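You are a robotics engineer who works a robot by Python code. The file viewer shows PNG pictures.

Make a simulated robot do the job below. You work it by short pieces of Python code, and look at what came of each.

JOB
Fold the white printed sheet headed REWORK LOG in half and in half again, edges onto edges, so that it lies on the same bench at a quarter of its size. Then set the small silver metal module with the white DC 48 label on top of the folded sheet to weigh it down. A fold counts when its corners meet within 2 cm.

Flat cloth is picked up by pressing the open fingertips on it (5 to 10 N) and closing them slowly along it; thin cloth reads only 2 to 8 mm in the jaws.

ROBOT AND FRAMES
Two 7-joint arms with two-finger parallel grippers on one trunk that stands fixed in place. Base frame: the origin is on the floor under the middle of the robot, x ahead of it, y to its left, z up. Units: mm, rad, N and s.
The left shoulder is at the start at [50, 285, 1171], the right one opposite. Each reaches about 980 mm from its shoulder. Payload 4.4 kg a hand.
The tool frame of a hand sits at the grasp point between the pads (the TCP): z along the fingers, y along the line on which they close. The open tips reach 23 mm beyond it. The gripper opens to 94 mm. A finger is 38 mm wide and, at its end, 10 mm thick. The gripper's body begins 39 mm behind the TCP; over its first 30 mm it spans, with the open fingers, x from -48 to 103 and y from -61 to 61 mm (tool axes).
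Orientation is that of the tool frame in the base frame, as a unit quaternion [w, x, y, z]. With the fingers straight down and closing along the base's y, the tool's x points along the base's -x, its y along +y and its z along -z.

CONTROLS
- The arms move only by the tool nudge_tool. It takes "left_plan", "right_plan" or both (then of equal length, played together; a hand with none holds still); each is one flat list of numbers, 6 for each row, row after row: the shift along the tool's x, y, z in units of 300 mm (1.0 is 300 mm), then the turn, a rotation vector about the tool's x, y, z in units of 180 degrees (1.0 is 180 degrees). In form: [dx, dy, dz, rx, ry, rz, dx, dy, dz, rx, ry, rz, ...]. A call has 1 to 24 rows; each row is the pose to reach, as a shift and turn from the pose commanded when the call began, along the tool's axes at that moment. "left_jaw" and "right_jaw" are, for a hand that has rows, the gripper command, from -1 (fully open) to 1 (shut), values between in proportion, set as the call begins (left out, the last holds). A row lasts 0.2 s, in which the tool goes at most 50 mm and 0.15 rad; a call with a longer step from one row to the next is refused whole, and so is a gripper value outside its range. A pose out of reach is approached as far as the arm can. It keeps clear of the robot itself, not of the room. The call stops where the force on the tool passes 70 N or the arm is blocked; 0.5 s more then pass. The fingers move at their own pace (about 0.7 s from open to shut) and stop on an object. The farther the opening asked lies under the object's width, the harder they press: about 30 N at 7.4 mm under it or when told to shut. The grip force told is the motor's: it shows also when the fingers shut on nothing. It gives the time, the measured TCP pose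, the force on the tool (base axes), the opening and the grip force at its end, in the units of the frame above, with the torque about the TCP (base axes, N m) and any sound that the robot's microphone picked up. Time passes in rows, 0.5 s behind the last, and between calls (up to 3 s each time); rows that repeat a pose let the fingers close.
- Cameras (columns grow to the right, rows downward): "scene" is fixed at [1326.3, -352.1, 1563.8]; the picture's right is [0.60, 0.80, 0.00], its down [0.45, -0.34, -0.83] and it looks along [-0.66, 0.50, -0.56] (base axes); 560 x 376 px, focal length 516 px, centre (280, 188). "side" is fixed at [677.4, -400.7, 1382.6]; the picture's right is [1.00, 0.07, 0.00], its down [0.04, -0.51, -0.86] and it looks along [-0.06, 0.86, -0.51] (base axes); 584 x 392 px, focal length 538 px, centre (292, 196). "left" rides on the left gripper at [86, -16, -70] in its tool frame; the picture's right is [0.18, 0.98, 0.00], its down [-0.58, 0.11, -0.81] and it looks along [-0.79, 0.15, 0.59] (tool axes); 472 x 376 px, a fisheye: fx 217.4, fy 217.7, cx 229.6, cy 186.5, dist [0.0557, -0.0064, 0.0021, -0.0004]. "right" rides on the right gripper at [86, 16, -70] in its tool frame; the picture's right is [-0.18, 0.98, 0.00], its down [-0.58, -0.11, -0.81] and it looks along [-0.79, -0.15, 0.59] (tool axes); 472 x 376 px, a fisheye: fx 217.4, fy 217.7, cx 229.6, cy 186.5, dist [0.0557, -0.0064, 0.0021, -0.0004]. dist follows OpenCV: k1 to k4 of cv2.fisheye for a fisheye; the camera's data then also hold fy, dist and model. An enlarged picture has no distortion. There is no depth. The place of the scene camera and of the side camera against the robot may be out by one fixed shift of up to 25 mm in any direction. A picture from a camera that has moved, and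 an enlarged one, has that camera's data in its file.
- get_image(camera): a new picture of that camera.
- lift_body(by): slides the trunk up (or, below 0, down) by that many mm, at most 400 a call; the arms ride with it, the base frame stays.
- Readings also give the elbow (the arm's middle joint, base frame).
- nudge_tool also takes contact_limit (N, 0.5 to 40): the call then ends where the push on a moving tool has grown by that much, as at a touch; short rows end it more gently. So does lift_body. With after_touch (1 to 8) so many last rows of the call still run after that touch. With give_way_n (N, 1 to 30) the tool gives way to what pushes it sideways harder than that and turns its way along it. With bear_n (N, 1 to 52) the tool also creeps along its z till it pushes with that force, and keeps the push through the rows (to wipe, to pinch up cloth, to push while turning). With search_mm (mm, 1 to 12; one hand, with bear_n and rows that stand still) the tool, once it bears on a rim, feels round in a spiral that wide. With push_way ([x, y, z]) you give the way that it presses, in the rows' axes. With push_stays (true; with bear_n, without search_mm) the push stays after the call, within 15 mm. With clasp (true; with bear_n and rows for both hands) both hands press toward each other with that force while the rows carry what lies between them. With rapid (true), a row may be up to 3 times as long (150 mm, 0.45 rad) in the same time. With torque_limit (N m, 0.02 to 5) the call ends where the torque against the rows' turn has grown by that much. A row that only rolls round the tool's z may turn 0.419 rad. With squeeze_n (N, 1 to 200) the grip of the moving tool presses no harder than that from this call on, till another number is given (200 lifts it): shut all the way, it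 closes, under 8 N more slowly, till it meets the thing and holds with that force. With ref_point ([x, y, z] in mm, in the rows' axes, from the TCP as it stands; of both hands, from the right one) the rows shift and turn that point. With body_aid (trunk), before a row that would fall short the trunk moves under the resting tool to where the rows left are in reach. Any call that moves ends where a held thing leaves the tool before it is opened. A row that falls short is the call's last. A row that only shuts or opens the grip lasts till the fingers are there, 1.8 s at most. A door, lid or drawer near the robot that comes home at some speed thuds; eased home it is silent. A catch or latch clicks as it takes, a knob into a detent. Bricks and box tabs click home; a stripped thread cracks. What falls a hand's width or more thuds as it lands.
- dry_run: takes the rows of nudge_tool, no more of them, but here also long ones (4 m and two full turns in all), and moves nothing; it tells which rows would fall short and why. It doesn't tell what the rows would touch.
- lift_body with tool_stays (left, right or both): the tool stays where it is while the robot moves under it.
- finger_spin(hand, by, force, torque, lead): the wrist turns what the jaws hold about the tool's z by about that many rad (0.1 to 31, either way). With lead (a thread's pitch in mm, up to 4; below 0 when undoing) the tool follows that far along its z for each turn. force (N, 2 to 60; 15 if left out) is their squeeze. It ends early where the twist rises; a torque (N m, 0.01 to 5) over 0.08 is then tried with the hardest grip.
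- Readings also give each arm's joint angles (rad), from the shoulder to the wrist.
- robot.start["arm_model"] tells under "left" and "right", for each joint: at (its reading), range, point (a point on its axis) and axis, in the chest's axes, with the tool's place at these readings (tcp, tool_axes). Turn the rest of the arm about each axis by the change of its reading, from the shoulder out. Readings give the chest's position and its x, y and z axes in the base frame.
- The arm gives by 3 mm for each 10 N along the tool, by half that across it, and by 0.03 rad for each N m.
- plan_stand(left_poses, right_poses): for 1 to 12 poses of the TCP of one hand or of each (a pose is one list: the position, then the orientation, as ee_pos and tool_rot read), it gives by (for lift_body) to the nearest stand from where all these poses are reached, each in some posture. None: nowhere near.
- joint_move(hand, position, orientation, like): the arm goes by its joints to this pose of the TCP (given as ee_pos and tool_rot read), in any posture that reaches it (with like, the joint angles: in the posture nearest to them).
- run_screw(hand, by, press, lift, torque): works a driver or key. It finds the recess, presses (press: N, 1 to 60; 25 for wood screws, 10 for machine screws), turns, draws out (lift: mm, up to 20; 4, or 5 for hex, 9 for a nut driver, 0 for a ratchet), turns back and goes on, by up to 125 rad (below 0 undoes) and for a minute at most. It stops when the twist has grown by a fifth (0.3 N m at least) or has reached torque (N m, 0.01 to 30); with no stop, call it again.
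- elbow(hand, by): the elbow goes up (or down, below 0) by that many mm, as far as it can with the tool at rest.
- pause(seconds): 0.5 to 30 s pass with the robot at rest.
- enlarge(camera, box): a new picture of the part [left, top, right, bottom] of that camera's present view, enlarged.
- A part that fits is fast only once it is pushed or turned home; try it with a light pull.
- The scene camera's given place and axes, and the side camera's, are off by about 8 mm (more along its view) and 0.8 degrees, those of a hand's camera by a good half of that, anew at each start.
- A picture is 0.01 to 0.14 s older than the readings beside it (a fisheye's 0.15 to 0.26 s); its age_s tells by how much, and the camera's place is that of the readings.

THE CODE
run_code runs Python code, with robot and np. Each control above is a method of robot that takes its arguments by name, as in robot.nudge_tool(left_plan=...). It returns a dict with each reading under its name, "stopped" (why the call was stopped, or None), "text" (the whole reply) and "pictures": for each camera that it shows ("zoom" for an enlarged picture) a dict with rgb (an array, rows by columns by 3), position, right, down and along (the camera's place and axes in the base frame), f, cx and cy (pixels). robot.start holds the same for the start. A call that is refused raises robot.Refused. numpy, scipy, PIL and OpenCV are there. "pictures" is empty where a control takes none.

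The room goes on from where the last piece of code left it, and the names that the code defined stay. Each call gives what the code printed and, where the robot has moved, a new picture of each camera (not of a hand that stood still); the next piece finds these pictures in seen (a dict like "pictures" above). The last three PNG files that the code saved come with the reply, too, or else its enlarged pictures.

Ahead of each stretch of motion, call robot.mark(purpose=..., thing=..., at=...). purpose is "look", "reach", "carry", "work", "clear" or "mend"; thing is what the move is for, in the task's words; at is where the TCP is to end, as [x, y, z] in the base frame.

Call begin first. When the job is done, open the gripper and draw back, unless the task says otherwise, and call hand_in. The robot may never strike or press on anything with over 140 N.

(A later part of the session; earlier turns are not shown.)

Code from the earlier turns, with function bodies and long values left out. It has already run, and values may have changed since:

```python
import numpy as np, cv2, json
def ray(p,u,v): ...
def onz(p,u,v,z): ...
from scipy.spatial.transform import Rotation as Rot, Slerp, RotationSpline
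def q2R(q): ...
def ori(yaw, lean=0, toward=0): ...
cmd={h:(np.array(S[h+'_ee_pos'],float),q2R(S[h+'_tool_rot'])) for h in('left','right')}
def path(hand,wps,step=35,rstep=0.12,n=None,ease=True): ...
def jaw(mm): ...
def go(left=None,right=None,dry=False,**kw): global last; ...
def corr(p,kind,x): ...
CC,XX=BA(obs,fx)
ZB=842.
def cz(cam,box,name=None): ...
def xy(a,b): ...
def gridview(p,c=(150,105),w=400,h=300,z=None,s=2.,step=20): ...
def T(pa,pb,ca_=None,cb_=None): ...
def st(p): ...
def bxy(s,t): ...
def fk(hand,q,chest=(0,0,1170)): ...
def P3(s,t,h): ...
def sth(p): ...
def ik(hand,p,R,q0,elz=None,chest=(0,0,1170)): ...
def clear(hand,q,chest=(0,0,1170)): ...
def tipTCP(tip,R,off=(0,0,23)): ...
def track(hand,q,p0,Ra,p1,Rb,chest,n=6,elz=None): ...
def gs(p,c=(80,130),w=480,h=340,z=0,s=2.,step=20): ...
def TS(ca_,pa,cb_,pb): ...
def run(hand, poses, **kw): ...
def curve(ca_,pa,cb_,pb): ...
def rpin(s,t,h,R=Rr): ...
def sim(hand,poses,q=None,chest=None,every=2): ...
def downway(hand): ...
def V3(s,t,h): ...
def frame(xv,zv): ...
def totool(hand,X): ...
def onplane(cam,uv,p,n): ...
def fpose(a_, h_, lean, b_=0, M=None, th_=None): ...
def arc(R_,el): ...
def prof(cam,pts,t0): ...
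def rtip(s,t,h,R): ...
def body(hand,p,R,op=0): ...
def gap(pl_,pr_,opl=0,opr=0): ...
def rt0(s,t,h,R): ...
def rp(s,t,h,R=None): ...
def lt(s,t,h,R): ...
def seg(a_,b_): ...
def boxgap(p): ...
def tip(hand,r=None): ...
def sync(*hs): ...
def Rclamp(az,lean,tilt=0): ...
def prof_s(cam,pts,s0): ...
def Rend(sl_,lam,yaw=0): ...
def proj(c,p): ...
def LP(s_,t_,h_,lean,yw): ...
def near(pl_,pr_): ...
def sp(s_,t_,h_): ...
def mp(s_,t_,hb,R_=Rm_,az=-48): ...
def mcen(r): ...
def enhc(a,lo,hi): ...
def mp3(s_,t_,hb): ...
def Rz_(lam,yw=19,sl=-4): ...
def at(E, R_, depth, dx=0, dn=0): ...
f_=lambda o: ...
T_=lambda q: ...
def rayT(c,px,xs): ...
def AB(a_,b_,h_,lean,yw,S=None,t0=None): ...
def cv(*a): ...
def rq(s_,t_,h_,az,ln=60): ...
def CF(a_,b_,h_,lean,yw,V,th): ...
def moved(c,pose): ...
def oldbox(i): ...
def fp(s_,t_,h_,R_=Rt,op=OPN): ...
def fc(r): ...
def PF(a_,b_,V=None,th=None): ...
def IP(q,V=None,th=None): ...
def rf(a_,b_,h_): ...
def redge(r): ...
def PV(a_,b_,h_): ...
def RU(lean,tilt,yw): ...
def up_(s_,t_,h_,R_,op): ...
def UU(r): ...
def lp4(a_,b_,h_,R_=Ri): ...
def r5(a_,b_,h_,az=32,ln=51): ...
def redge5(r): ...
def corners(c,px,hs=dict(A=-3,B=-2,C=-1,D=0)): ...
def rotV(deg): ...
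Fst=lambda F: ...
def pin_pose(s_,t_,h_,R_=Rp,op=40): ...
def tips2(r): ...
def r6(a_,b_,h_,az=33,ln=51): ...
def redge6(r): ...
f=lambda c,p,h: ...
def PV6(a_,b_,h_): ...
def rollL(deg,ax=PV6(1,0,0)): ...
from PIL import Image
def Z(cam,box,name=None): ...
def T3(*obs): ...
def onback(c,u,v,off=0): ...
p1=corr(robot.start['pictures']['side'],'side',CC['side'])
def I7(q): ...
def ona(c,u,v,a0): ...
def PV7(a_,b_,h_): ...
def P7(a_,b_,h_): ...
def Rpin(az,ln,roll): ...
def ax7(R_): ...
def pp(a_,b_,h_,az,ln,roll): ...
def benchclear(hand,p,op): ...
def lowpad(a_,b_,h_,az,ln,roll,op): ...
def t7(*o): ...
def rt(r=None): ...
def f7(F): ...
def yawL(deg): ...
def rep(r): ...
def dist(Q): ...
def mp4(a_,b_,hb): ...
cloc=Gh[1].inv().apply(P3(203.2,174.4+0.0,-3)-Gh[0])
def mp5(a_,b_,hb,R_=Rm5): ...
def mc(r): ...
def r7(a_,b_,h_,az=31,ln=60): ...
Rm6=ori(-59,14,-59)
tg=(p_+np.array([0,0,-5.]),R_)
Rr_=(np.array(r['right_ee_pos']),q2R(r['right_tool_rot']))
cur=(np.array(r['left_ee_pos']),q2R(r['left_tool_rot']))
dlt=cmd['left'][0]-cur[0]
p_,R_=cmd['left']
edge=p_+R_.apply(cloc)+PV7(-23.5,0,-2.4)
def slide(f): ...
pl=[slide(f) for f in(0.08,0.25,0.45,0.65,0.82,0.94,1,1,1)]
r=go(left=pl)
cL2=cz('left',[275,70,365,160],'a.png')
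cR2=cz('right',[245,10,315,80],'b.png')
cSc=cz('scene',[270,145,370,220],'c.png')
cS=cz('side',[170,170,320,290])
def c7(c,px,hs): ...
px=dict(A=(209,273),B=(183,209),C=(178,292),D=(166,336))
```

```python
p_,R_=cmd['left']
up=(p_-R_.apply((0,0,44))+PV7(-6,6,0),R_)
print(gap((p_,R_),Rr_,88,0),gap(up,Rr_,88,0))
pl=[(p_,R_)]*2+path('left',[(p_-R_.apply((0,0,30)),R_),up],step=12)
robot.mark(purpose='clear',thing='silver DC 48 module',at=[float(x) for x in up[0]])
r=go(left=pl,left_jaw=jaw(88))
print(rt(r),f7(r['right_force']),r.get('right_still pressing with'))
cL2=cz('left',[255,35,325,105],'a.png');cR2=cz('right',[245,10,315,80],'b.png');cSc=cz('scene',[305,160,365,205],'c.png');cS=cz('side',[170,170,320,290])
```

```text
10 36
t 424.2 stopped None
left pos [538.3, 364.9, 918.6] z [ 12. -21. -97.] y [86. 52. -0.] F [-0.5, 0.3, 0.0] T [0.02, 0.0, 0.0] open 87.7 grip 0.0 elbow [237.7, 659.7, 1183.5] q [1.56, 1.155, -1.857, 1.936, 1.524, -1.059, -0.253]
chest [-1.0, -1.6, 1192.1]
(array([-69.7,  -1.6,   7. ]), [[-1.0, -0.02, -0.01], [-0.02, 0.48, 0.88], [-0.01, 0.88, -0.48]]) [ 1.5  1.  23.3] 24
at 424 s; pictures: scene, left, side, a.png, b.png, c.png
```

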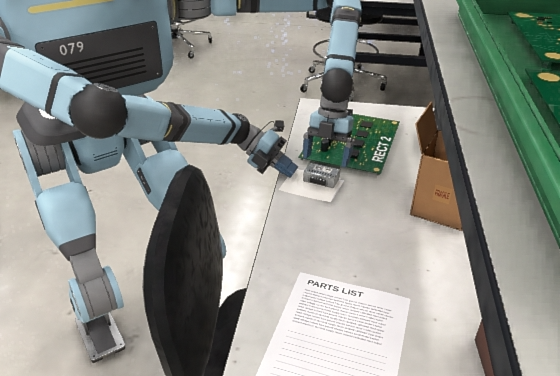

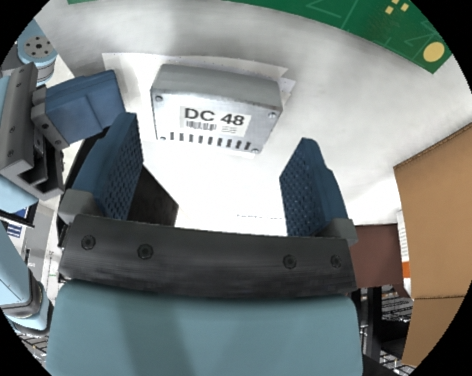

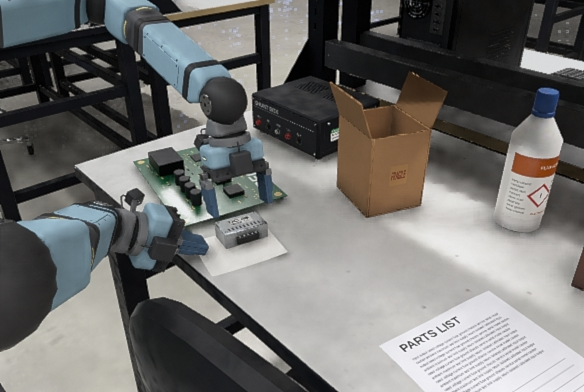

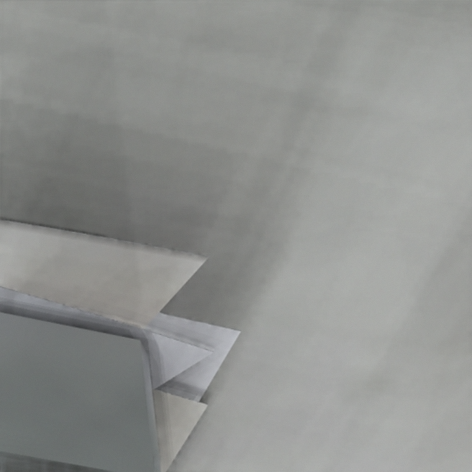

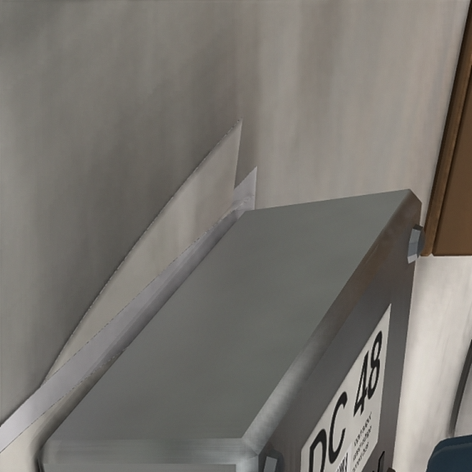

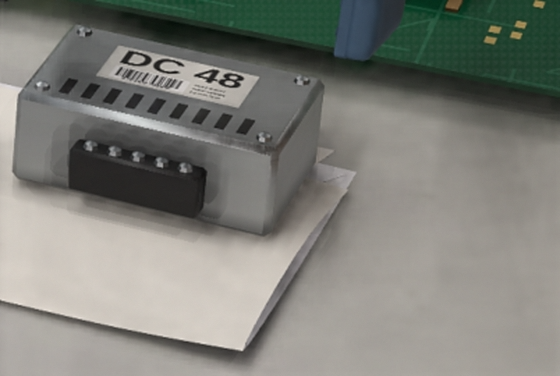

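```python
pxL=dict(A=(241,331),B=(208,258),C=(212,353),D=(208,405));pxS=dict(A=(356,171),B=(334,149),C=(346,175),D=(348,190))
Q={k:t7((cL2,*pxL[k]),(cSc,*pxS[k])) for k in pxL};print(Q);dist(Q)
c7(cL2,pxL,dict(A=-1,B=-0.5,C=0.5,D=1.5));c7(cSc,pxS,dict(A=-1,B=-0.5,C=0.5,D=1.5))
print('module back corners',[I7(sth(onz(cSc,*uv,ZB+h))).tolist() for uv,h in[((263,234),3),((318,168),1),((14,178),3)]],I7(sth(onz(cL2,143,339,ZB+1))))
```

```text
{'A': ([-102.4, 118.9, 0.0], [1.7, 1.7]), 'B': ([-111.0, 109.3, 0.0], [1.8, 1.8]), 'C': ([-98.5, 116.8, 0.3], [1.5, 1.5]), 'D': ([-90.5, 120.2, 0.9], [1.6, 1.6])}
{'AB': 12.9, 'AC': 4.4, 'AD': 12.0, 'BC': 14.6, 'BD': 23.2, 'CD': 8.7}
{'A': ([-102.0, 121.0, -1.0],), 'B': ([-111.1, 111.3, -0.5],), 'C': ([-98.9, 118.2, 0.5],), 'D': ([-91.4, 121.5, 1.5],)}
{'AB': 13.3, 'AC': 4.4, 'AD': 10.9, 'BC': 14.1, 'BD': 22.3, 'CD': 8.3}
{'A': ([-102.8, 117.1, -1.0],), 'B': ([-110.7, 107.5, -0.5],), 'C': ([-97.4, 115.6, 0.5],), 'D': ([-88.6, 119.0, 1.5],)}
{'AB': 12.4, 'AC': 5.8, 'AD': 14.5, 'BC': 15.6, 'BD': 25.0, 'CD': 9.5}
module back corners [[-54.5, 104.3, 3.0], [-96.8, 107.0, 1.0], [-51.5, 27.5, 3.0]] [-99.1 107.8   1. ]
at 424 s; pictures: none, as the robot has not moved
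```

```python
cL3=cz('left',[85,25,155,95],'a.png');cR3=cz('right',[180,80,240,140],'b.png');cSc2=cz('scene',[275,150,360,210],'c.png')
```

```text
at 424 s; pictures: a.png, b.png, c.png
```

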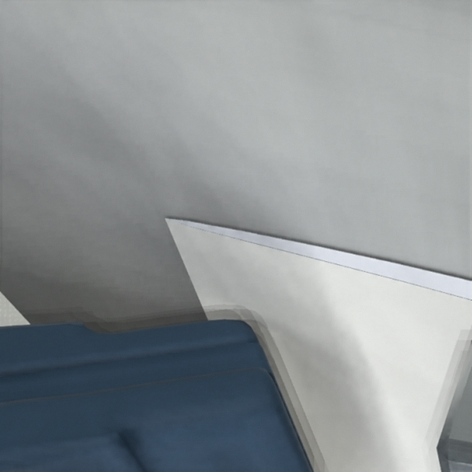

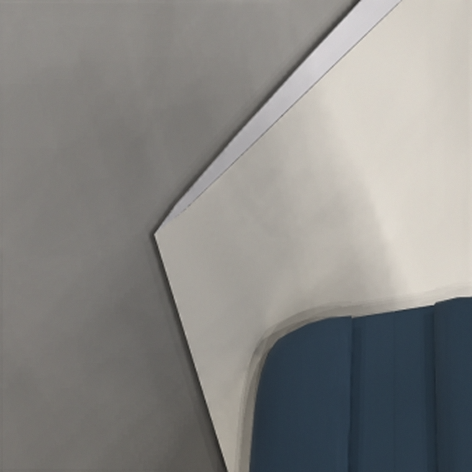

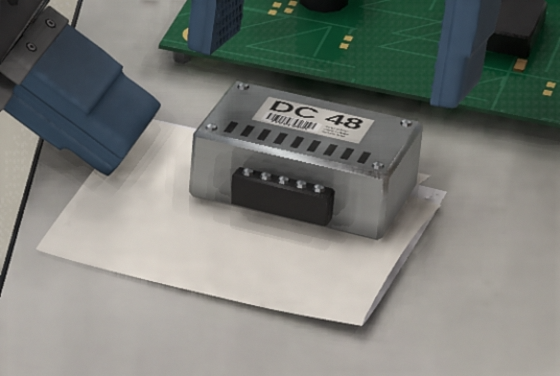

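```python
Se=t7((cL3,165,218),(cR3,154,233));print('top spine end',Se,I7(sth(onz(cL3,165,218,ZB+0))),I7(sth(onz(cR3,154,233,ZB+0))))
print('V',t7((cSc2,37,250),(cS,184,348)),'K',t7((cSc2,365,326),(cS,431,268)))
print('D edge',[I7(sth(onz(cL3,*uv,ZB+0.5))).tolist() for uv in[(300,257),(470,300)]],'C edge',[I7(sth(onz(cL3,*uv,ZB+0))).tolist() for uv in[(300,244),(470,279)]])
```

```text
top spine end ([-102.8, -14.6, -1.5], [1.9, 1.9]) [-101.6  -14.4    0. ] [-106.6  -17.3    0. ]
V ([0.1, -15.7, -2.6], [0.0, 0.0]) K ([0.5, 118.7, 1.9], [0.0, 0.0])
D edge [[-100.7, 3.4, 0.5], [-100.1, 27.5, 0.5]] C edge [[-102.4, 3.8, 0.0], [-103.1, 27.8, 0.0]]
at 424 s; pictures: none, as the robot has not moved
```

```python
Rq=ori(-59,-2,-59);print(ax7(Rq))
def lq(a_,b_,h_): return (P7(a_,b_,h_)-Rq.apply((-19,0,23)),Rq)   # inner side edge of the closed tips
def lqe(r): 
    p=np.array(r['left_ee_pos']);R=q2R(r['left_tool_rot']);return [I7(sth(p+R.apply((x,y,23)))).tolist() for x,y in((-19,-10),(-19,10),(19,-10),(19,10))]
pl=path('left',[lq(-98,92,50),lq(-108,98,30),lq(-106,99,6)],step=13,rstep=0.07)
print(len(pl),[gap(p,Rr_,0,0) for p in pl],[boxgap(p) for p in pl[::3]])
print('pcb edge',[I7(sth(onz(seen['left'],*uv,ZB+7))).tolist() for uv in[(300,19),(360,36),(433,73)]])
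go(left=pl,dry=True)
robot.mark(purpose='mend',thing='protruding corner of the folded REWORK LOG sheet',at=[float(x) for x in lq(-105,99,-2)[0]])
r=go(left=pl,left_jaw=1.0)
print(lqe(r),r['left_force'])
cL2=cz('left',[170,70,310,190],'a.png');cR2=cz('right',[225,0,315,90],'b.png');cSc=cz('scene',[305,150,365,200],'c.png')
```

```text
[[-1. -0.  0.]
 [-0.  1.  0.]
 [-0. -0. -1.]]
9 [49, 54, 57, 60, 63, 64, 65, 64, 60] [145, 132, 124]
pcb edge [[-149.3, 96.0, 7.0], [-153.7, 132.4, 7.0], [-158.5, 200.1, 7.0]]
every row is in reach
t 426.4 stopped None
left pos [544.3, 407.7, 872.0] z [  -2.    2. -100.] y [85. 52. -1.] F [1.6, -0.6, -0.2] T [-0.03, 0.01, -0.02] open 0.0 grip 22.2 elbow [266.6, 645.3, 1172.2] q [1.525, 1.08, -1.908, 1.813, 1.452, -1.243, -0.265]
chest [-0.9, -1.6, 1192.1]
[[-106.1, 88.7, 6.5], [-106.6, 108.7, 6.4], [-144.1, 87.8, 7.7], [-144.6, 107.8, 7.5]] [1.6, -0.6, -0.2]
at 426 s; pictures: scene, left, side, a.png, b.png, c.png
```

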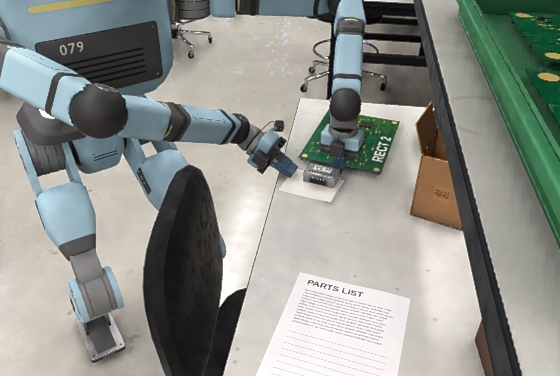

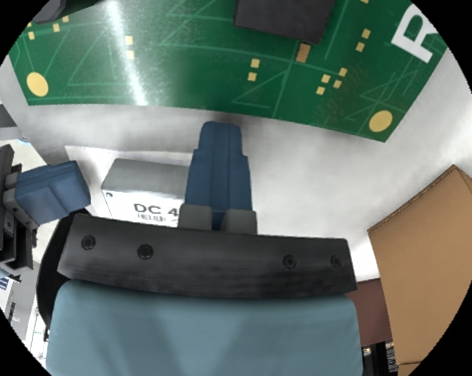

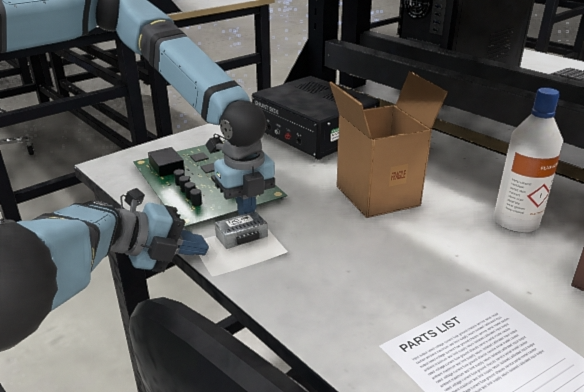

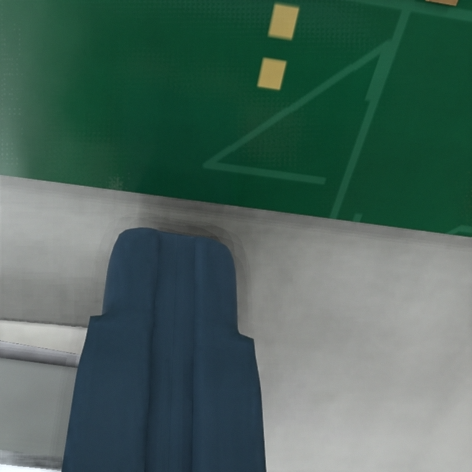

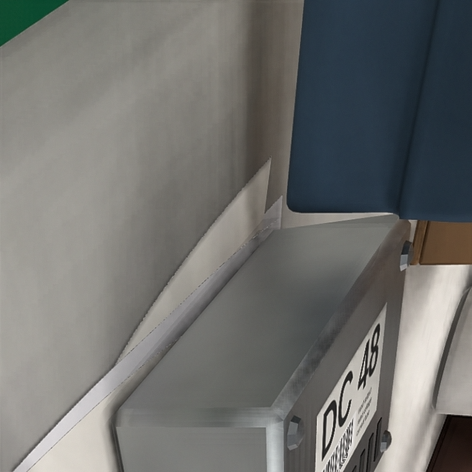

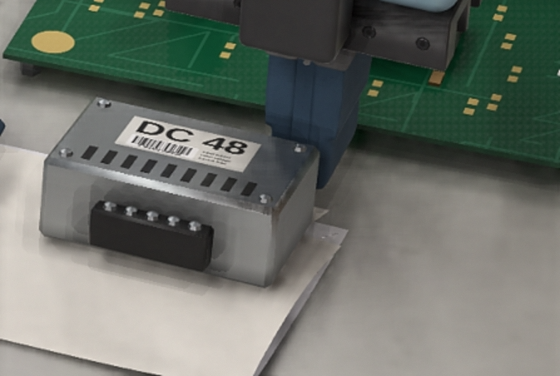

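```python
def onb(c,u,v,b0):
    o,d=ray(c,u,v);p0=P7(0,b0,0);n=PV7(0,1,0);return I7(sth(o+d*((p0-o)@n)/(d@n))).tolist()
print('finger corner',onb(cR2,286,212,88.7),'module back bottom',onb(cR2,281,228,107),'module back top',onb(cR2,398,215,107),'front bottom',onb(cR2,114,410,28))
print('B corner',onb(cR2,271,157,109),'A corner',onb(cR2,282,195,118.5))
print('B edge',[I7(sth(onz(cR2,*uv,ZB-1.5))).tolist() for uv in[(271,157),(235,197),(190,252),(150,310),(120,358)]])
print('C edge',[I7(sth(onz(cR2,*uv,ZB-0.5))).tolist() for uv in[(240,240),(180,305),(120,360)]])
print('left cam B edge',[I7(sth(onz(cL2,*uv,ZB-1))).tolist() for uv in[(0,320),(85,327)]],'C',[I7(sth(onz(cL2,*uv,ZB+0))).tolist() for uv in[(0,341),(80,353)]])
```

```text
finger corner [-110.1, 88.7, 7.5] module back bottom [-102.4, 107.0, 1.0] module back top [-103.8, 107.0, 24.8] front bottom [-101.1, 28.0, -0.4]
B corner [-113.9, 109.0, -2.8] A corner [-105.1, 118.5, -2.9]
B edge [[-114.7, 105.2, -1.5], [-113.7, 85.2, -1.5], [-111.9, 63.3, -1.5], [-109.2, 45.9, -1.5], [-106.7, 33.7, -1.5]]
C edge [[-106.7, 85.9, -0.5], [-106.2, 56.1, -0.5], [-107.2, 31.9, -0.5]]
left cam B edge [[-107.6, 65.4, -1.0], [-109.5, 83.0, -1.0]] C [[-102.4, 65.5, 0.0], [-102.5, 82.6, 0.0]]
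at 426 s; pictures: none, as the robot has not moved
```

```python
r=go(right=[cmd['right']]*3,bear_n=44,push_way=downway('right'),push_stays=True)
p_,R_=cmd['left'];tg=(p_+PV7(2.0,0.5,-7),R_)
r=go(left=[(p_+PV7(1.5,0.5,-3),R_),tg]+[tg]*5,bear_n=20,push_way=downway('left'),push_stays=True)
print(lqe(r),f7(r['left_force']),f7(np.array(r['left_torque'])*100),'R',f7(r['right_force']),f7(np.array(r['right_torque'])*100))
cR2=cz('right',[225,0,315,90],'b.png');cSc=cz('scene',[305,150,365,200],'c.png')
```

```text
t 427.2 stopped None
right pos [467.5, 299.6, 859.8] z [ 76.  45. -47.] y [40. 25. 88.] F [2.3, -3.2, 44.2] T [0.15, -0.77, 0.04] open 0.0 grip 21.5 elbow [429.7, -117.4, 1117.5] q [1.403, -0.365, -2.087, 1.429, -2.885, 1.152, 0.319]
chest [-2.7, -2.2, 1191.2]
t 428.8 stopped None
left pos [545.2, 405.2, 862.9] z [  -1.    2. -100.] y [85. 52.  0.] F [-1.5, 3.1, 21.2] T [-0.27, -0.1, -0.03] open 0.0 grip 22.2 elbow [266.6, 643.8, 1172.1] q [1.503, 1.072, -1.904, 1.799, 1.44, -1.223, -0.264]
chest [-3.6, -2.4, 1191.8]
[[-103.4, 88.5, -2.6], [-103.9, 108.4, -2.6], [-141.4, 87.6, -1.6], [-141.9, 107.6, -1.5]] [-3.4  0.3 21.2] [ -4.8 -28.4  -3. ] R [ 3.2  3.9 43.1] [ 78.3 -24.4  -2. ]
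at 429 s; pictures: scene, left, side, b.png, c.png
```

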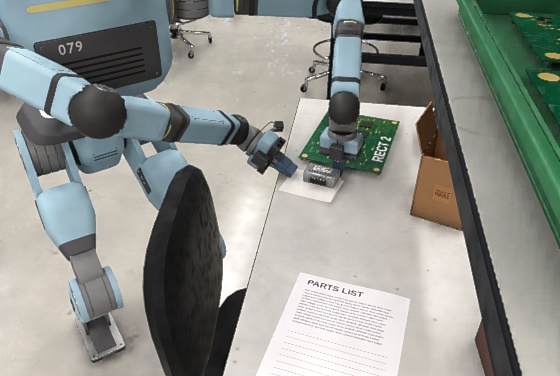

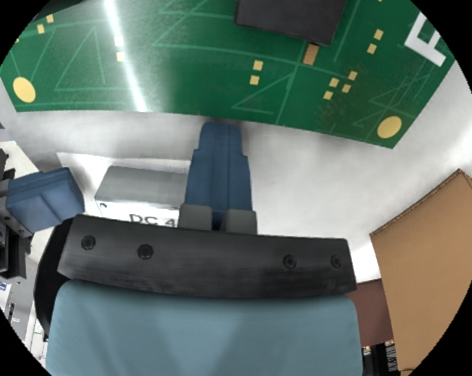

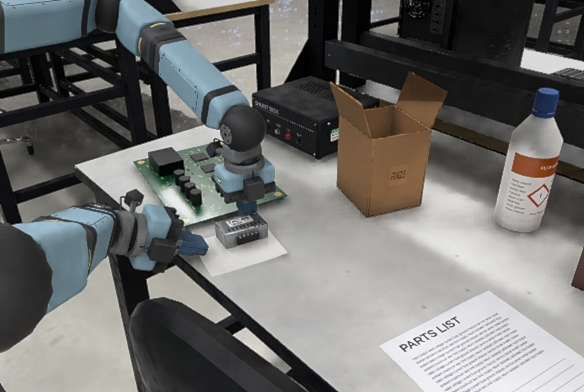

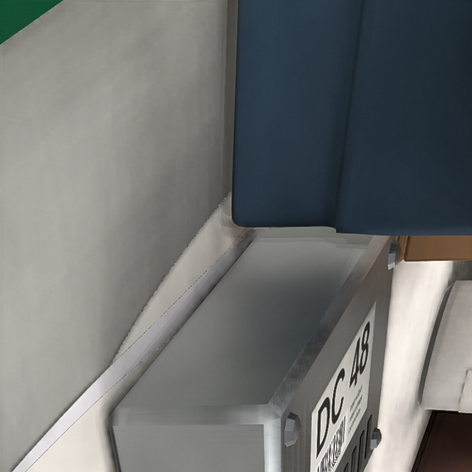

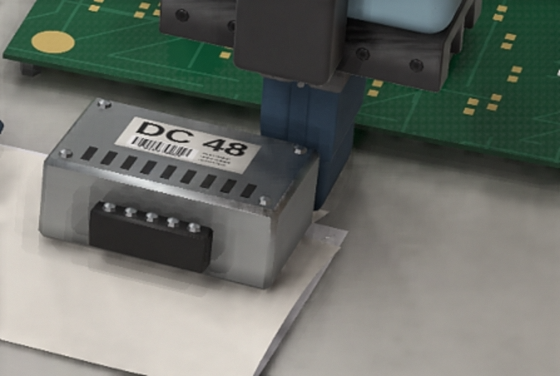

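```python
p_,R_=cmd['left']
pl=[(p_+PV7(5.5,5.5,0)*f,R_) for f in(0.15,0.4,0.65,0.85,1,1,1)]
r=go(left=pl,bear_n=20,push_way=downway('left'),push_stays=True)
print(lqe(r),f7(r['left_force']),f7(np.array(r['left_torque'])*100),'R',f7(r['right_force']),f7(np.array(r['right_torque'])*100))
cR2=cz('right',[225,0,315,90],'b.png');cSc=cz('scene',[305,150,365,200],'c.png');cS=cz('side',[170,170,320,290],'a.png')
```

```text
t 430.5 stopped None
left pos [549.9, 401.4, 865.5] z [  -2.    2. -100.] y [86. 52. -0.] F [-10.9, 2.8, 21.7] T [-0.27, 0.08, -0.14] open 0.0 grip 21.8 elbow [273.7, 643.7, 1170.5] q [1.501, 1.056, -1.897, 1.782, 1.449, -1.23, -0.272]
chest [-4.1, -2.3, 1191.9]
[[-97.9, 90.4, -0.0], [-98.2, 110.4, -0.1], [-135.8, 89.7, 1.1], [-136.2, 109.7, 1.0]] [-7.9 -8.  21.7] [-20.4 -19.4 -14. ] R [ 2.8  4.8 40.7] [ 73.  -23.6 -35. ]
at 431 s; pictures: scene, left, side, b.png, c.png, a.png
```

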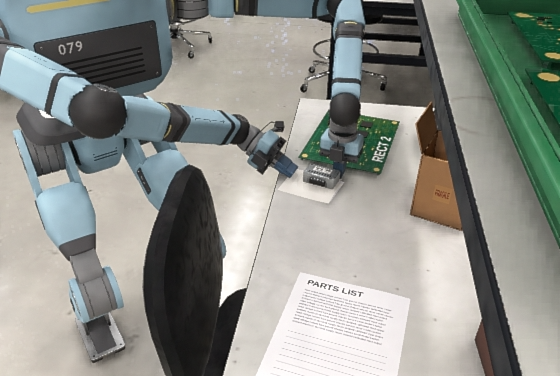

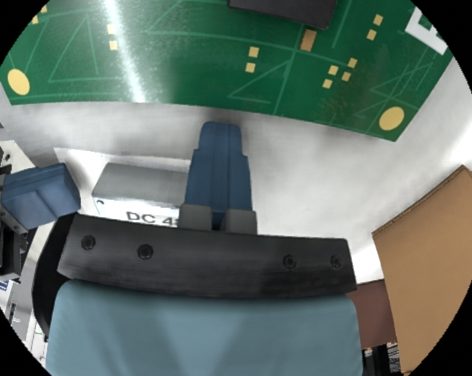

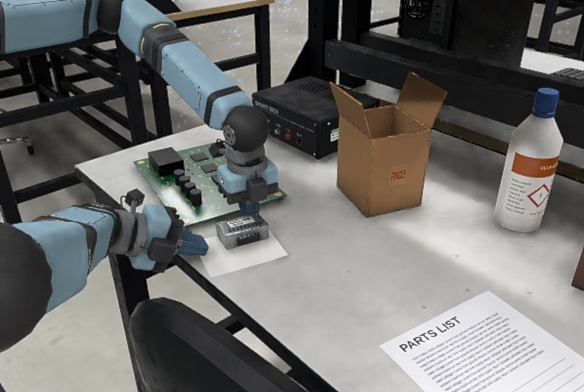

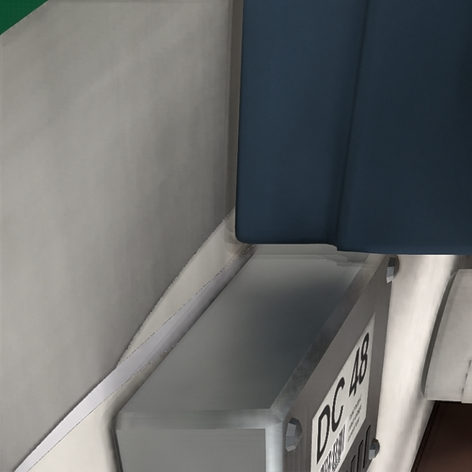

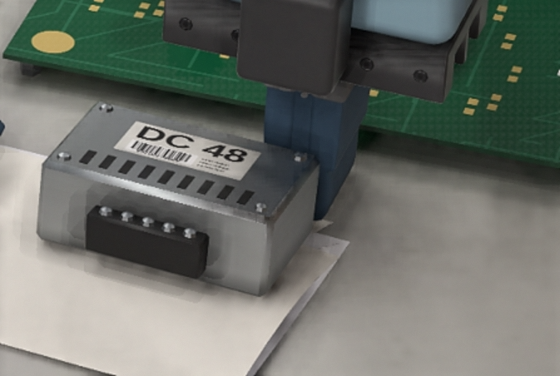

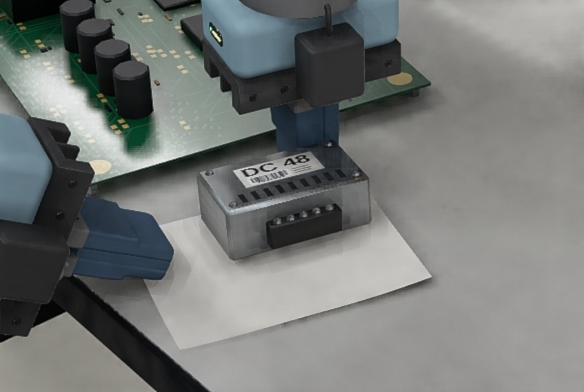

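```python
sync('left','right');pL,RL=cmd['left'];pR,RR=cmd['right']
Lf=(P7(-105,105,140),Rm6)
plL=path('left',[(pL+PV7(-1.5,-1,8),RL),(pL+PV7(-3,-1,24),RL),(pL+PV7(-4,0,55),RL),Lf],n=12)
plR=path('right',[(pR+PV7(0,-2,10),RR),(pR+PV7(0,-8,28),RR),(pR+PV7(-3,-35,55),RR),(pR+PV7(-8,-80,90),RR)],n=12)
print([np.round(I7(sth(p[0]))).tolist() for p in plL]);print([np.round(I7(sth(p[0]))).tolist() for p in plR])
print([gap(a,b,0,0) for a,b in zip(plL,plR)],[boxgap(p) for p in plL[::3]])
go(left=plL,right=plR,dry=True)
q=sim('right',plR,every=4)
```

```text
[[-118.0, 99.0, 30.0], [-119.0, 99.0, 42.0], [-120.0, 99.0, 54.0], [-120.0, 100.0, 67.0], [-120.0, 100.0, 78.0], [-120.0, 100.0, 89.0], [-119.0, 101.0, 100.0], [-117.0, 102.0, 110.0], [-114.0, 103.0, 119.0], [-111.0, 104.0, 128.0], [-107.0, 104.0, 136.0], [-105.0, 105.0, 140.0]]
[[-69.0, -23.0, 23.0], [-69.0, -26.0, 34.0], [-69.0, -30.0, 45.0], [-70.0, -36.0, 54.0], [-71.0, -44.0, 62.0], [-72.0, -53.0, 69.0], [-73.0, -62.0, 77.0], [-74.0, -70.0, 84.0], [-75.0, -79.0, 91.0], [-76.0, -88.0, 98.0], [-77.0, -97.0, 104.0], [-77.0, -102.0, 108.0]]
[58, 61, 65, 72, 81, 91, 100, 109, 119, 128, 137, 141] [122, 121, 115, 108]
every row is in reach
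0 0.0 [1.44, -0.38, -2.1, 1.43, -2.86, 1.16, 0.35] [ 193. -303.  288.] [103, 48, 85, 211]
4 0.0 [1.5, -0.35, -2.05, 1.55, -2.82, 1.23, 0.34] [ 204. -305.  314.] [118, 71, 97, 221]
8 0.0 [1.55, -0.34, -2.01, 1.67, -2.79, 1.33, 0.34] [ 211. -306.  332.] [130, 97, 105, 230]
11 0.0 [1.57, -0.33, -1.98, 1.75, -2.77, 1.39, 0.35] [ 214. -307.  341.] [137, 113, 109, 238]
at 431 s; pictures: scene, side
```

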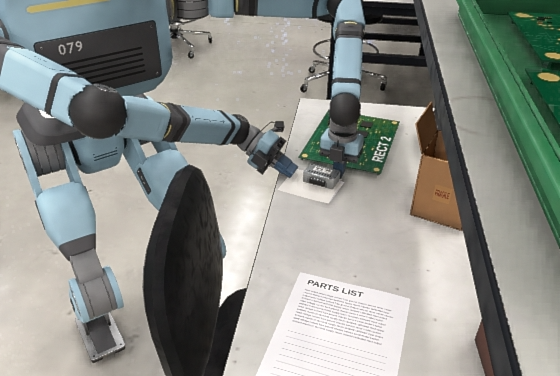

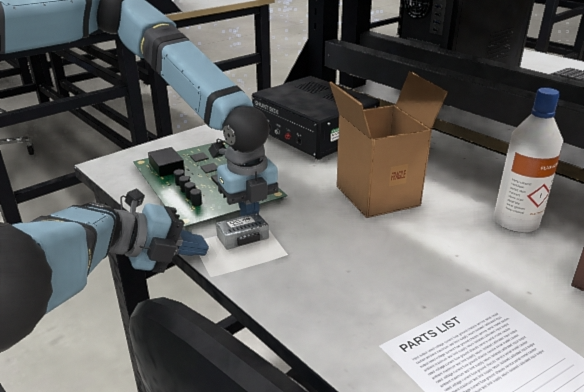

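```python
robot.mark(purpose='clear',thing='folded REWORK LOG sheet with the module on it',at=[float(x) for x in Lf[0]])
r=go(left=plL[:6],right=plR[:6]);sync('left','right')
cL=cz('left',[60,40,320,200],'a.png');cSc=cz('scene',[270,145,370,220],'c.png');cR=cz('right',[170,0,330,160],'b.png');cS=cz('side',[170,170,320,290])
```

```text
t 432.8 stopped None
left pos [552.5, 403.9, 918.8] z [  -0.   -1. -100.] y [85. 52. -1.] F [0.2, -0.2, 0.5] T [0.0, 0.01, 0.02] open 0.0 grip 22.4 elbow [255.8, 651.9, 1184.5] q [1.564, 1.107, -1.834, 1.838, 1.503, -1.311, -0.283]
right pos [442.2, 287.1, 895.0] z [ 74.  45. -50.] y [43. 26. 87.] F [0.6, 0.6, 0.1] T [0.05, 0.01, 0.0] open 0.0 grip 21.6 elbow [439.5, -131.0, 1148.6] q [1.484, -0.339, -2.04, 1.571, -2.801, 1.223, 0.314]
chest [-0.5, -1.5, 1190.7]
at 433 s; pictures: scene, right, left, side, a.png, c.png, b.png
```

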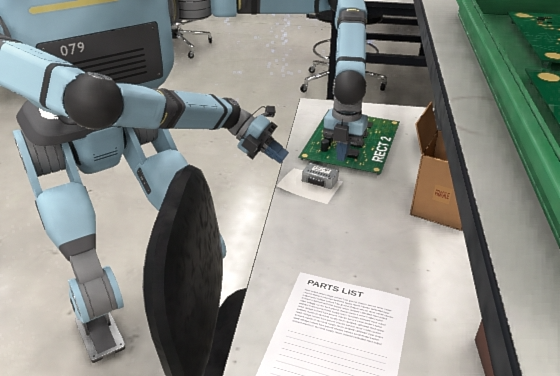

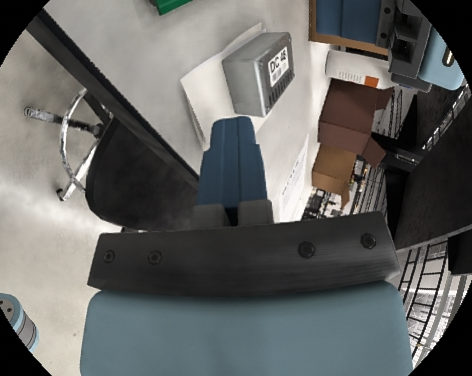

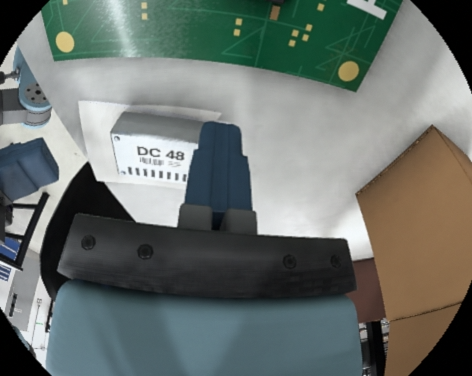

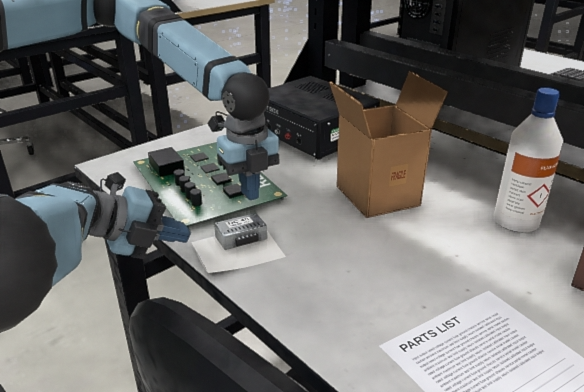

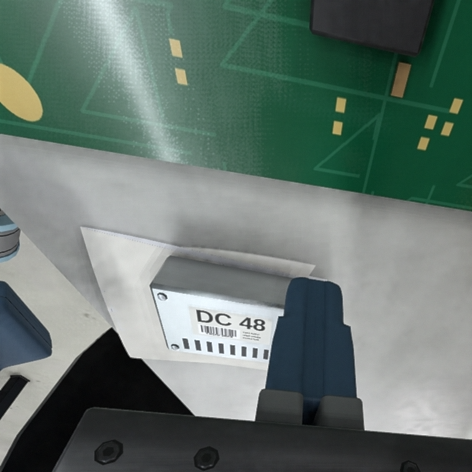

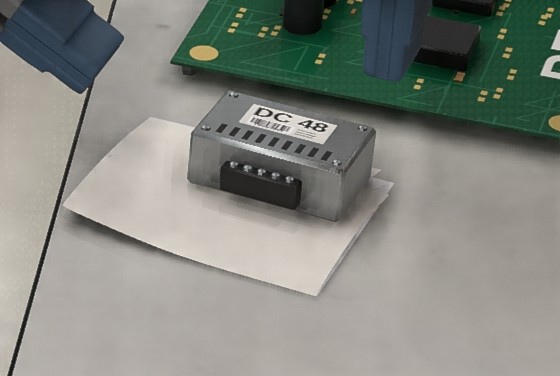

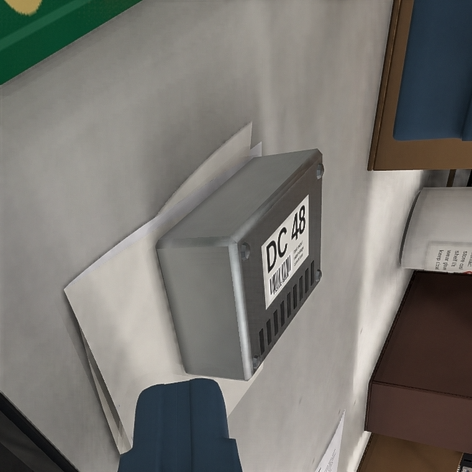

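```python
Lf=(P7(-100,105,135),Rm6)
plL2=path('left',[Lf],n=6);plR2=path('right',[plR[-1]],n=6)
print([gap(a,b,94,94) for a,b in zip(plL2,plR2)],[benchclear('right',p,94) for p in plR2])
print([round(float(body('right',*p,94)[st(body('right',*p,94))[:,1]>-3][:,2].min()-ZB)) if (st(body('right',*p,94))[:,1]>-3).any() else None for p in plR2])
r=go(left=plL2,right=plR2,left_jaw=-1.0,right_jaw=-1.0)
cL2=cz('left',[235,25,305,95],'a.png');cSc=cz('scene',[305,160,365,205],'c.png');cR=cz('right',[170,0,330,160],'b.png');cS=cz('side',[170,170,320,290])
```

```text
[45, 55, 66, 77, 88, 93] [None, None, None, None, None, None]
[88, 99, 110, 122, 143, None]
t 434.6 stopped None
left pos [561.4, 391.9, 976.8] z [ 13. -20. -97.] y [86. 51.  0.] F [-1.4, 1.0, 0.2] T [0.0, 0.03, 0.0] open 94.0 grip 0.0 elbow [225.6, 666.6, 1187.2] q [1.583, 1.185, -1.723, 1.888, 1.609, -1.204, -0.346]
right pos [394.2, 266.3, 950.4] z [ 76.  45. -47.] y [40. 24. 88.] F [-0.8, 0.1, 0.0] T [0.02, 0.0, 0.0] open 93.8 grip 0.2 elbow [439.9, -135.7, 1177.7] q [1.557, -0.321, -1.969, 1.763, -2.777, 1.403, 0.335]
chest [-0.6, -1.5, 1190.7]
at 435 s; pictures: scene, right, left, side, a.png, c.png, b.png
```

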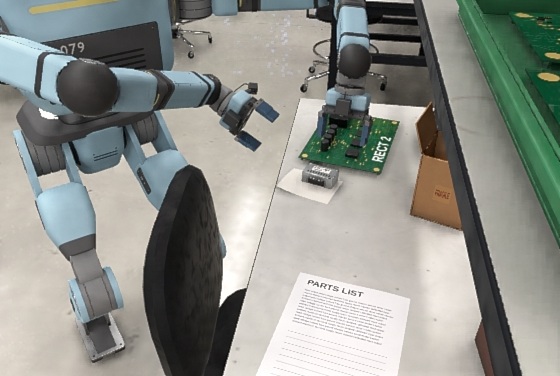

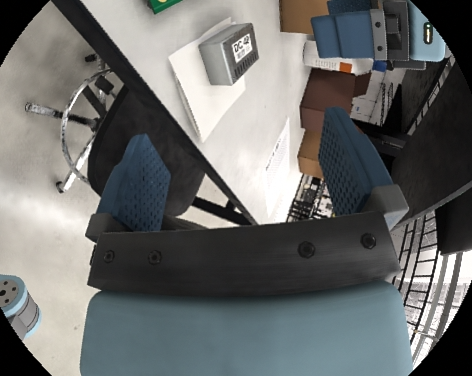

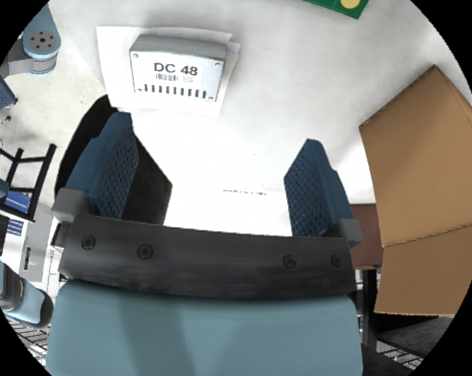

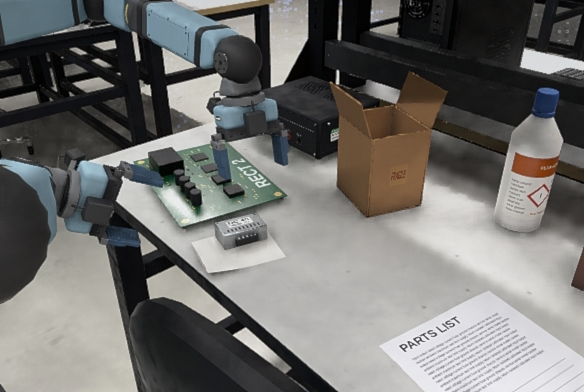

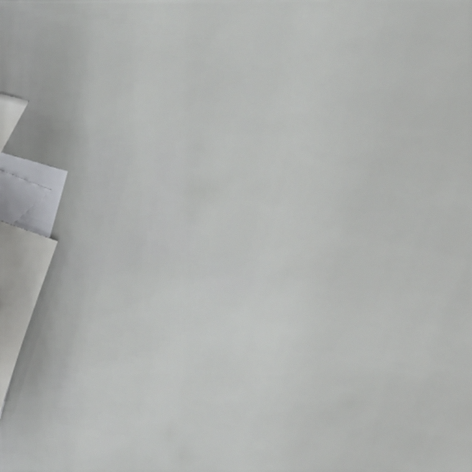

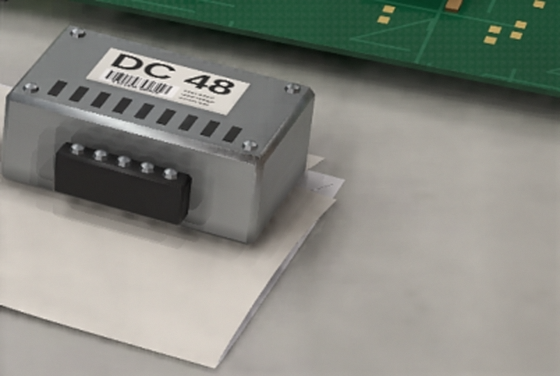

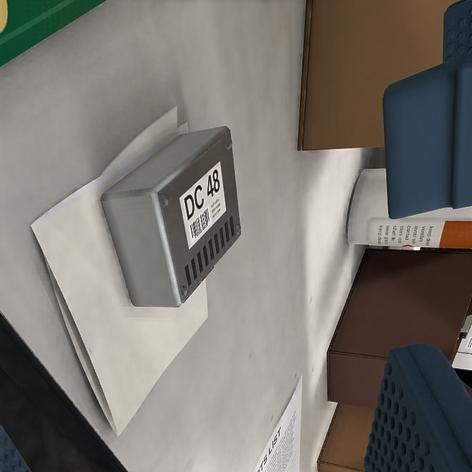

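```python
pxL=dict(A=(68,172),B=(29,100),C=(51,191),D=(58,241));pxS=dict(A=(346,179),B=(327,158),C=(335,183),D=(337,199))
Q={k:t7((cL2,*pxL[k]),(cSc,*pxS[k])) for k in pxL};print(Q);dist(Q)
c7(cL2,pxL,dict(A=-1,B=-0.5,C=0.,D=1.))
cF=cz('left',[85,10,255,130],'a.png')
now=corr(robot.get_image(camera='side')['pictures']['side'],'side',CC['side'])
a=gs(p1,(60,190),900,520,0,0.85,40);b=gs(now,(60,190),900,520,0,0.85,40)
W=Image.new('RGB',(a.width*2,a.height));W.paste(a,(0,0));W.paste(b,(a.width,0));W.save('b.png')
s0=robot.start['pictures']['scene']['rgb'];s1=robot.get_image(camera='scene')['pictures']['scene']['rgb']
Image.fromarray(np.hstack([s0,s1])).save('c.png')
```

```text
{'A': ([-97.2, 116.2, -0.7], [0.4, 0.4]), 'B': ([-106.1, 107.3, -1.1], [0.4, 0.4]), 'C': ([-93.6, 114.1, -0.6], [0.5, 0.5]), 'D': ([-85.6, 117.3, -0.4], [0.5, 0.5])}
{'AB': 12.6, 'AC': 4.2, 'AD': 11.7, 'BC': 14.2, 'BD': 22.8, 'CD': 8.6}
{'A': ([-97.2, 116.7, -1.0],), 'B': ([-106.5, 107.7, -0.5],), 'C': ([-94.1, 114.4, 0.0],), 'D': ([-86.6, 117.6, 1.0],)}
{'AB': 13.0, 'AC': 4.0, 'AD': 10.8, 'BC': 14.1, 'BD': 22.3, 'CD': 8.2}
at 435 s; pictures: a.png, b.png, c.png
```

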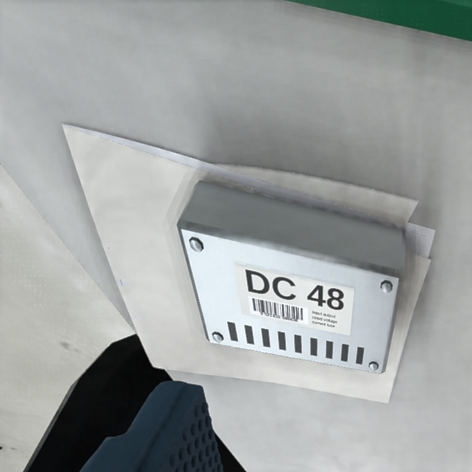

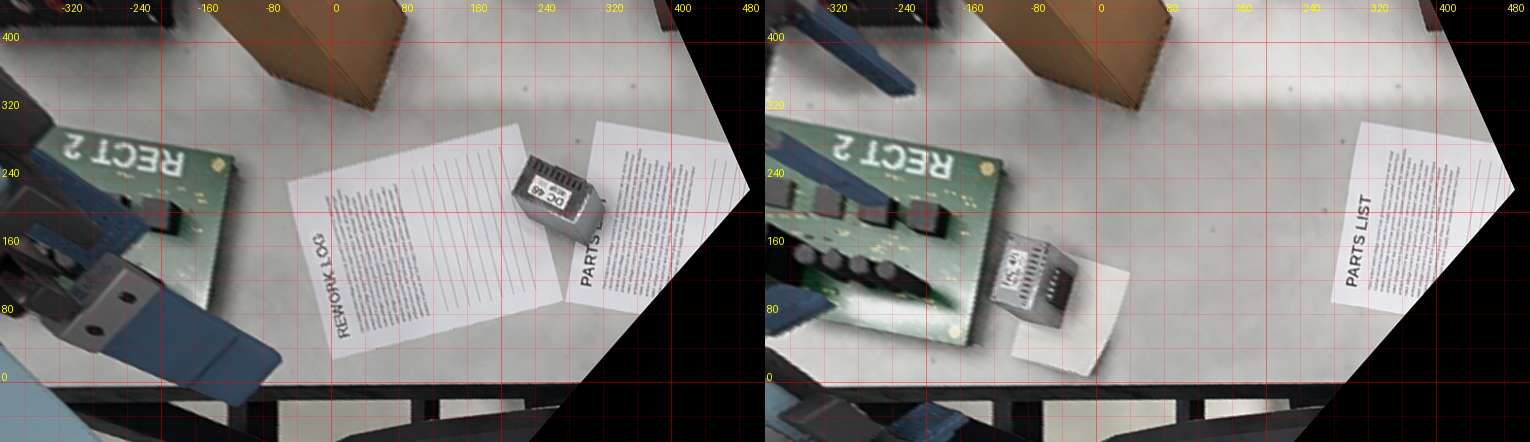

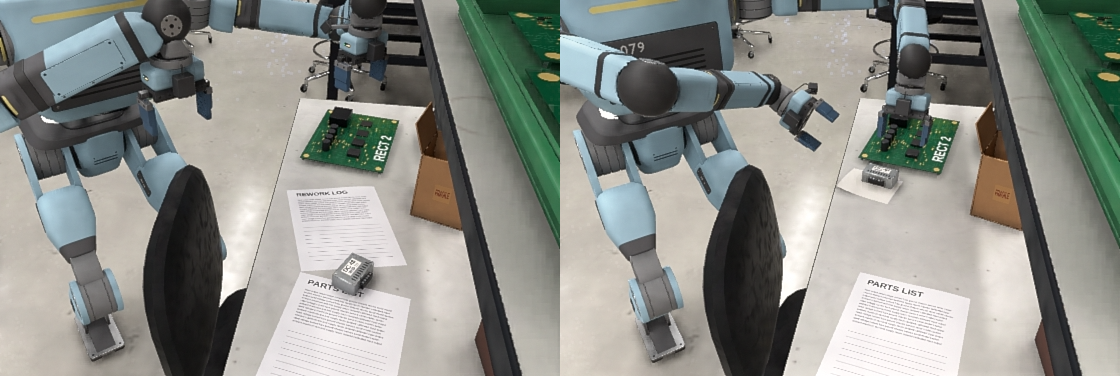

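```python
r=robot.pause(seconds=5);print(r['text'][-400:])
z1=cz('left',[235,25,305,95]);z2=cz('scene',[270,145,370,220],'c.png');z3=cz('right',[160,20,260,150],'b.png');z4=cz('left',[205,20,265,80],'a.png')
print(np.abs(cv2.GaussianBlur(z1['rgb'].astype(float),(0,0),2)-cv2.GaussianBlur(cL2['rgb'].astype(float),(0,0),2)).max())
cS=cz('side',[170,170,320,290])
print('V',T3((z2,63,205),(cS,163,337)))
```

```text
ight_force: [0.4, 0.1, 0.3]
right_mean force: [-0.04, 0.08, 0.07]
right_torque: [0.04, 0.01, -0.02]
right_opening: 93.8
right_finger_force: 0.0
right_joint angles: [1.557, -0.321, -1.969, 1.763, -2.779, 1.403, 0.335]
right_elbow: [439.9, -135.7, 1177.7]
trunk travel left (down, up): [-272.0, 291.0]
chest position: [-0.5, -1.5, 1190.7]
chest axes: [[1.0, 0.0, 0.0], [0.0, 1.0, 0.0], [0.0, 0.0, 1.0]]
23.65180618528825
V (array([-10.2,   2.5,   2.9]), [0.1, 0.1])
at 440 s; pictures: scene, side, c.png, b.png, a.png
```

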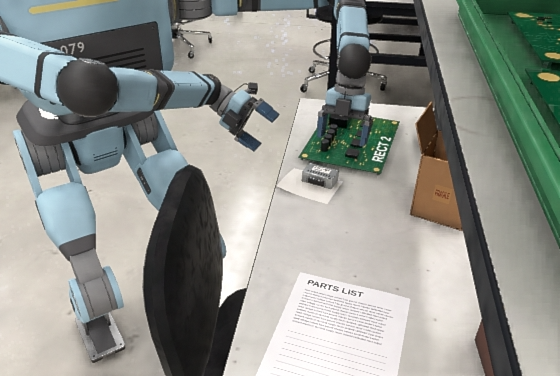

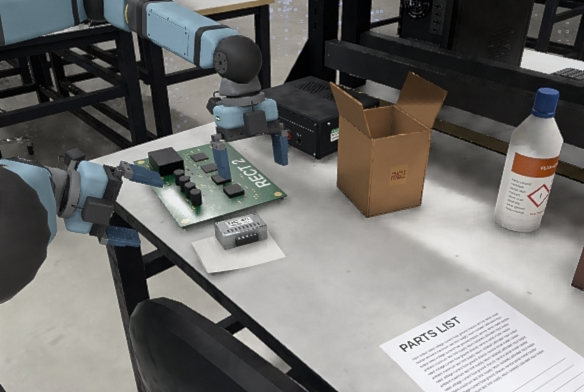

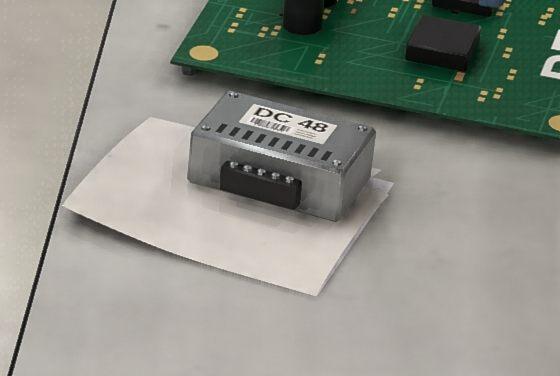

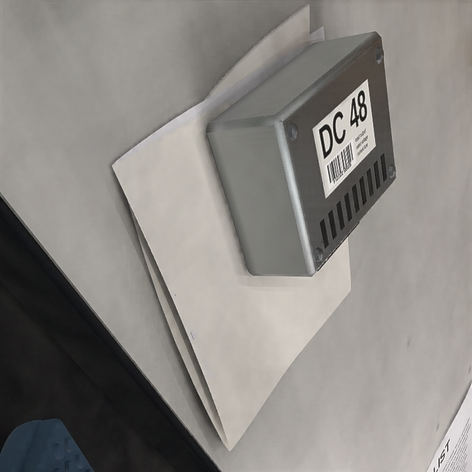

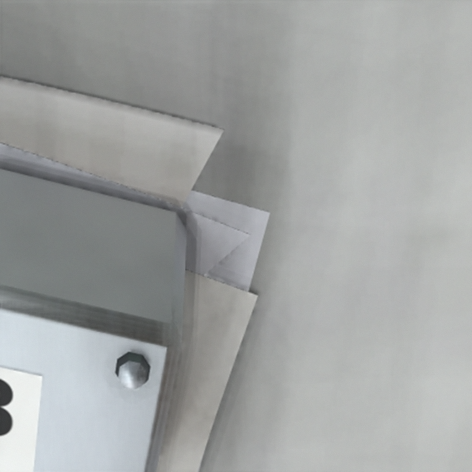

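Request:
hand_in()

```text
Handed in.
```

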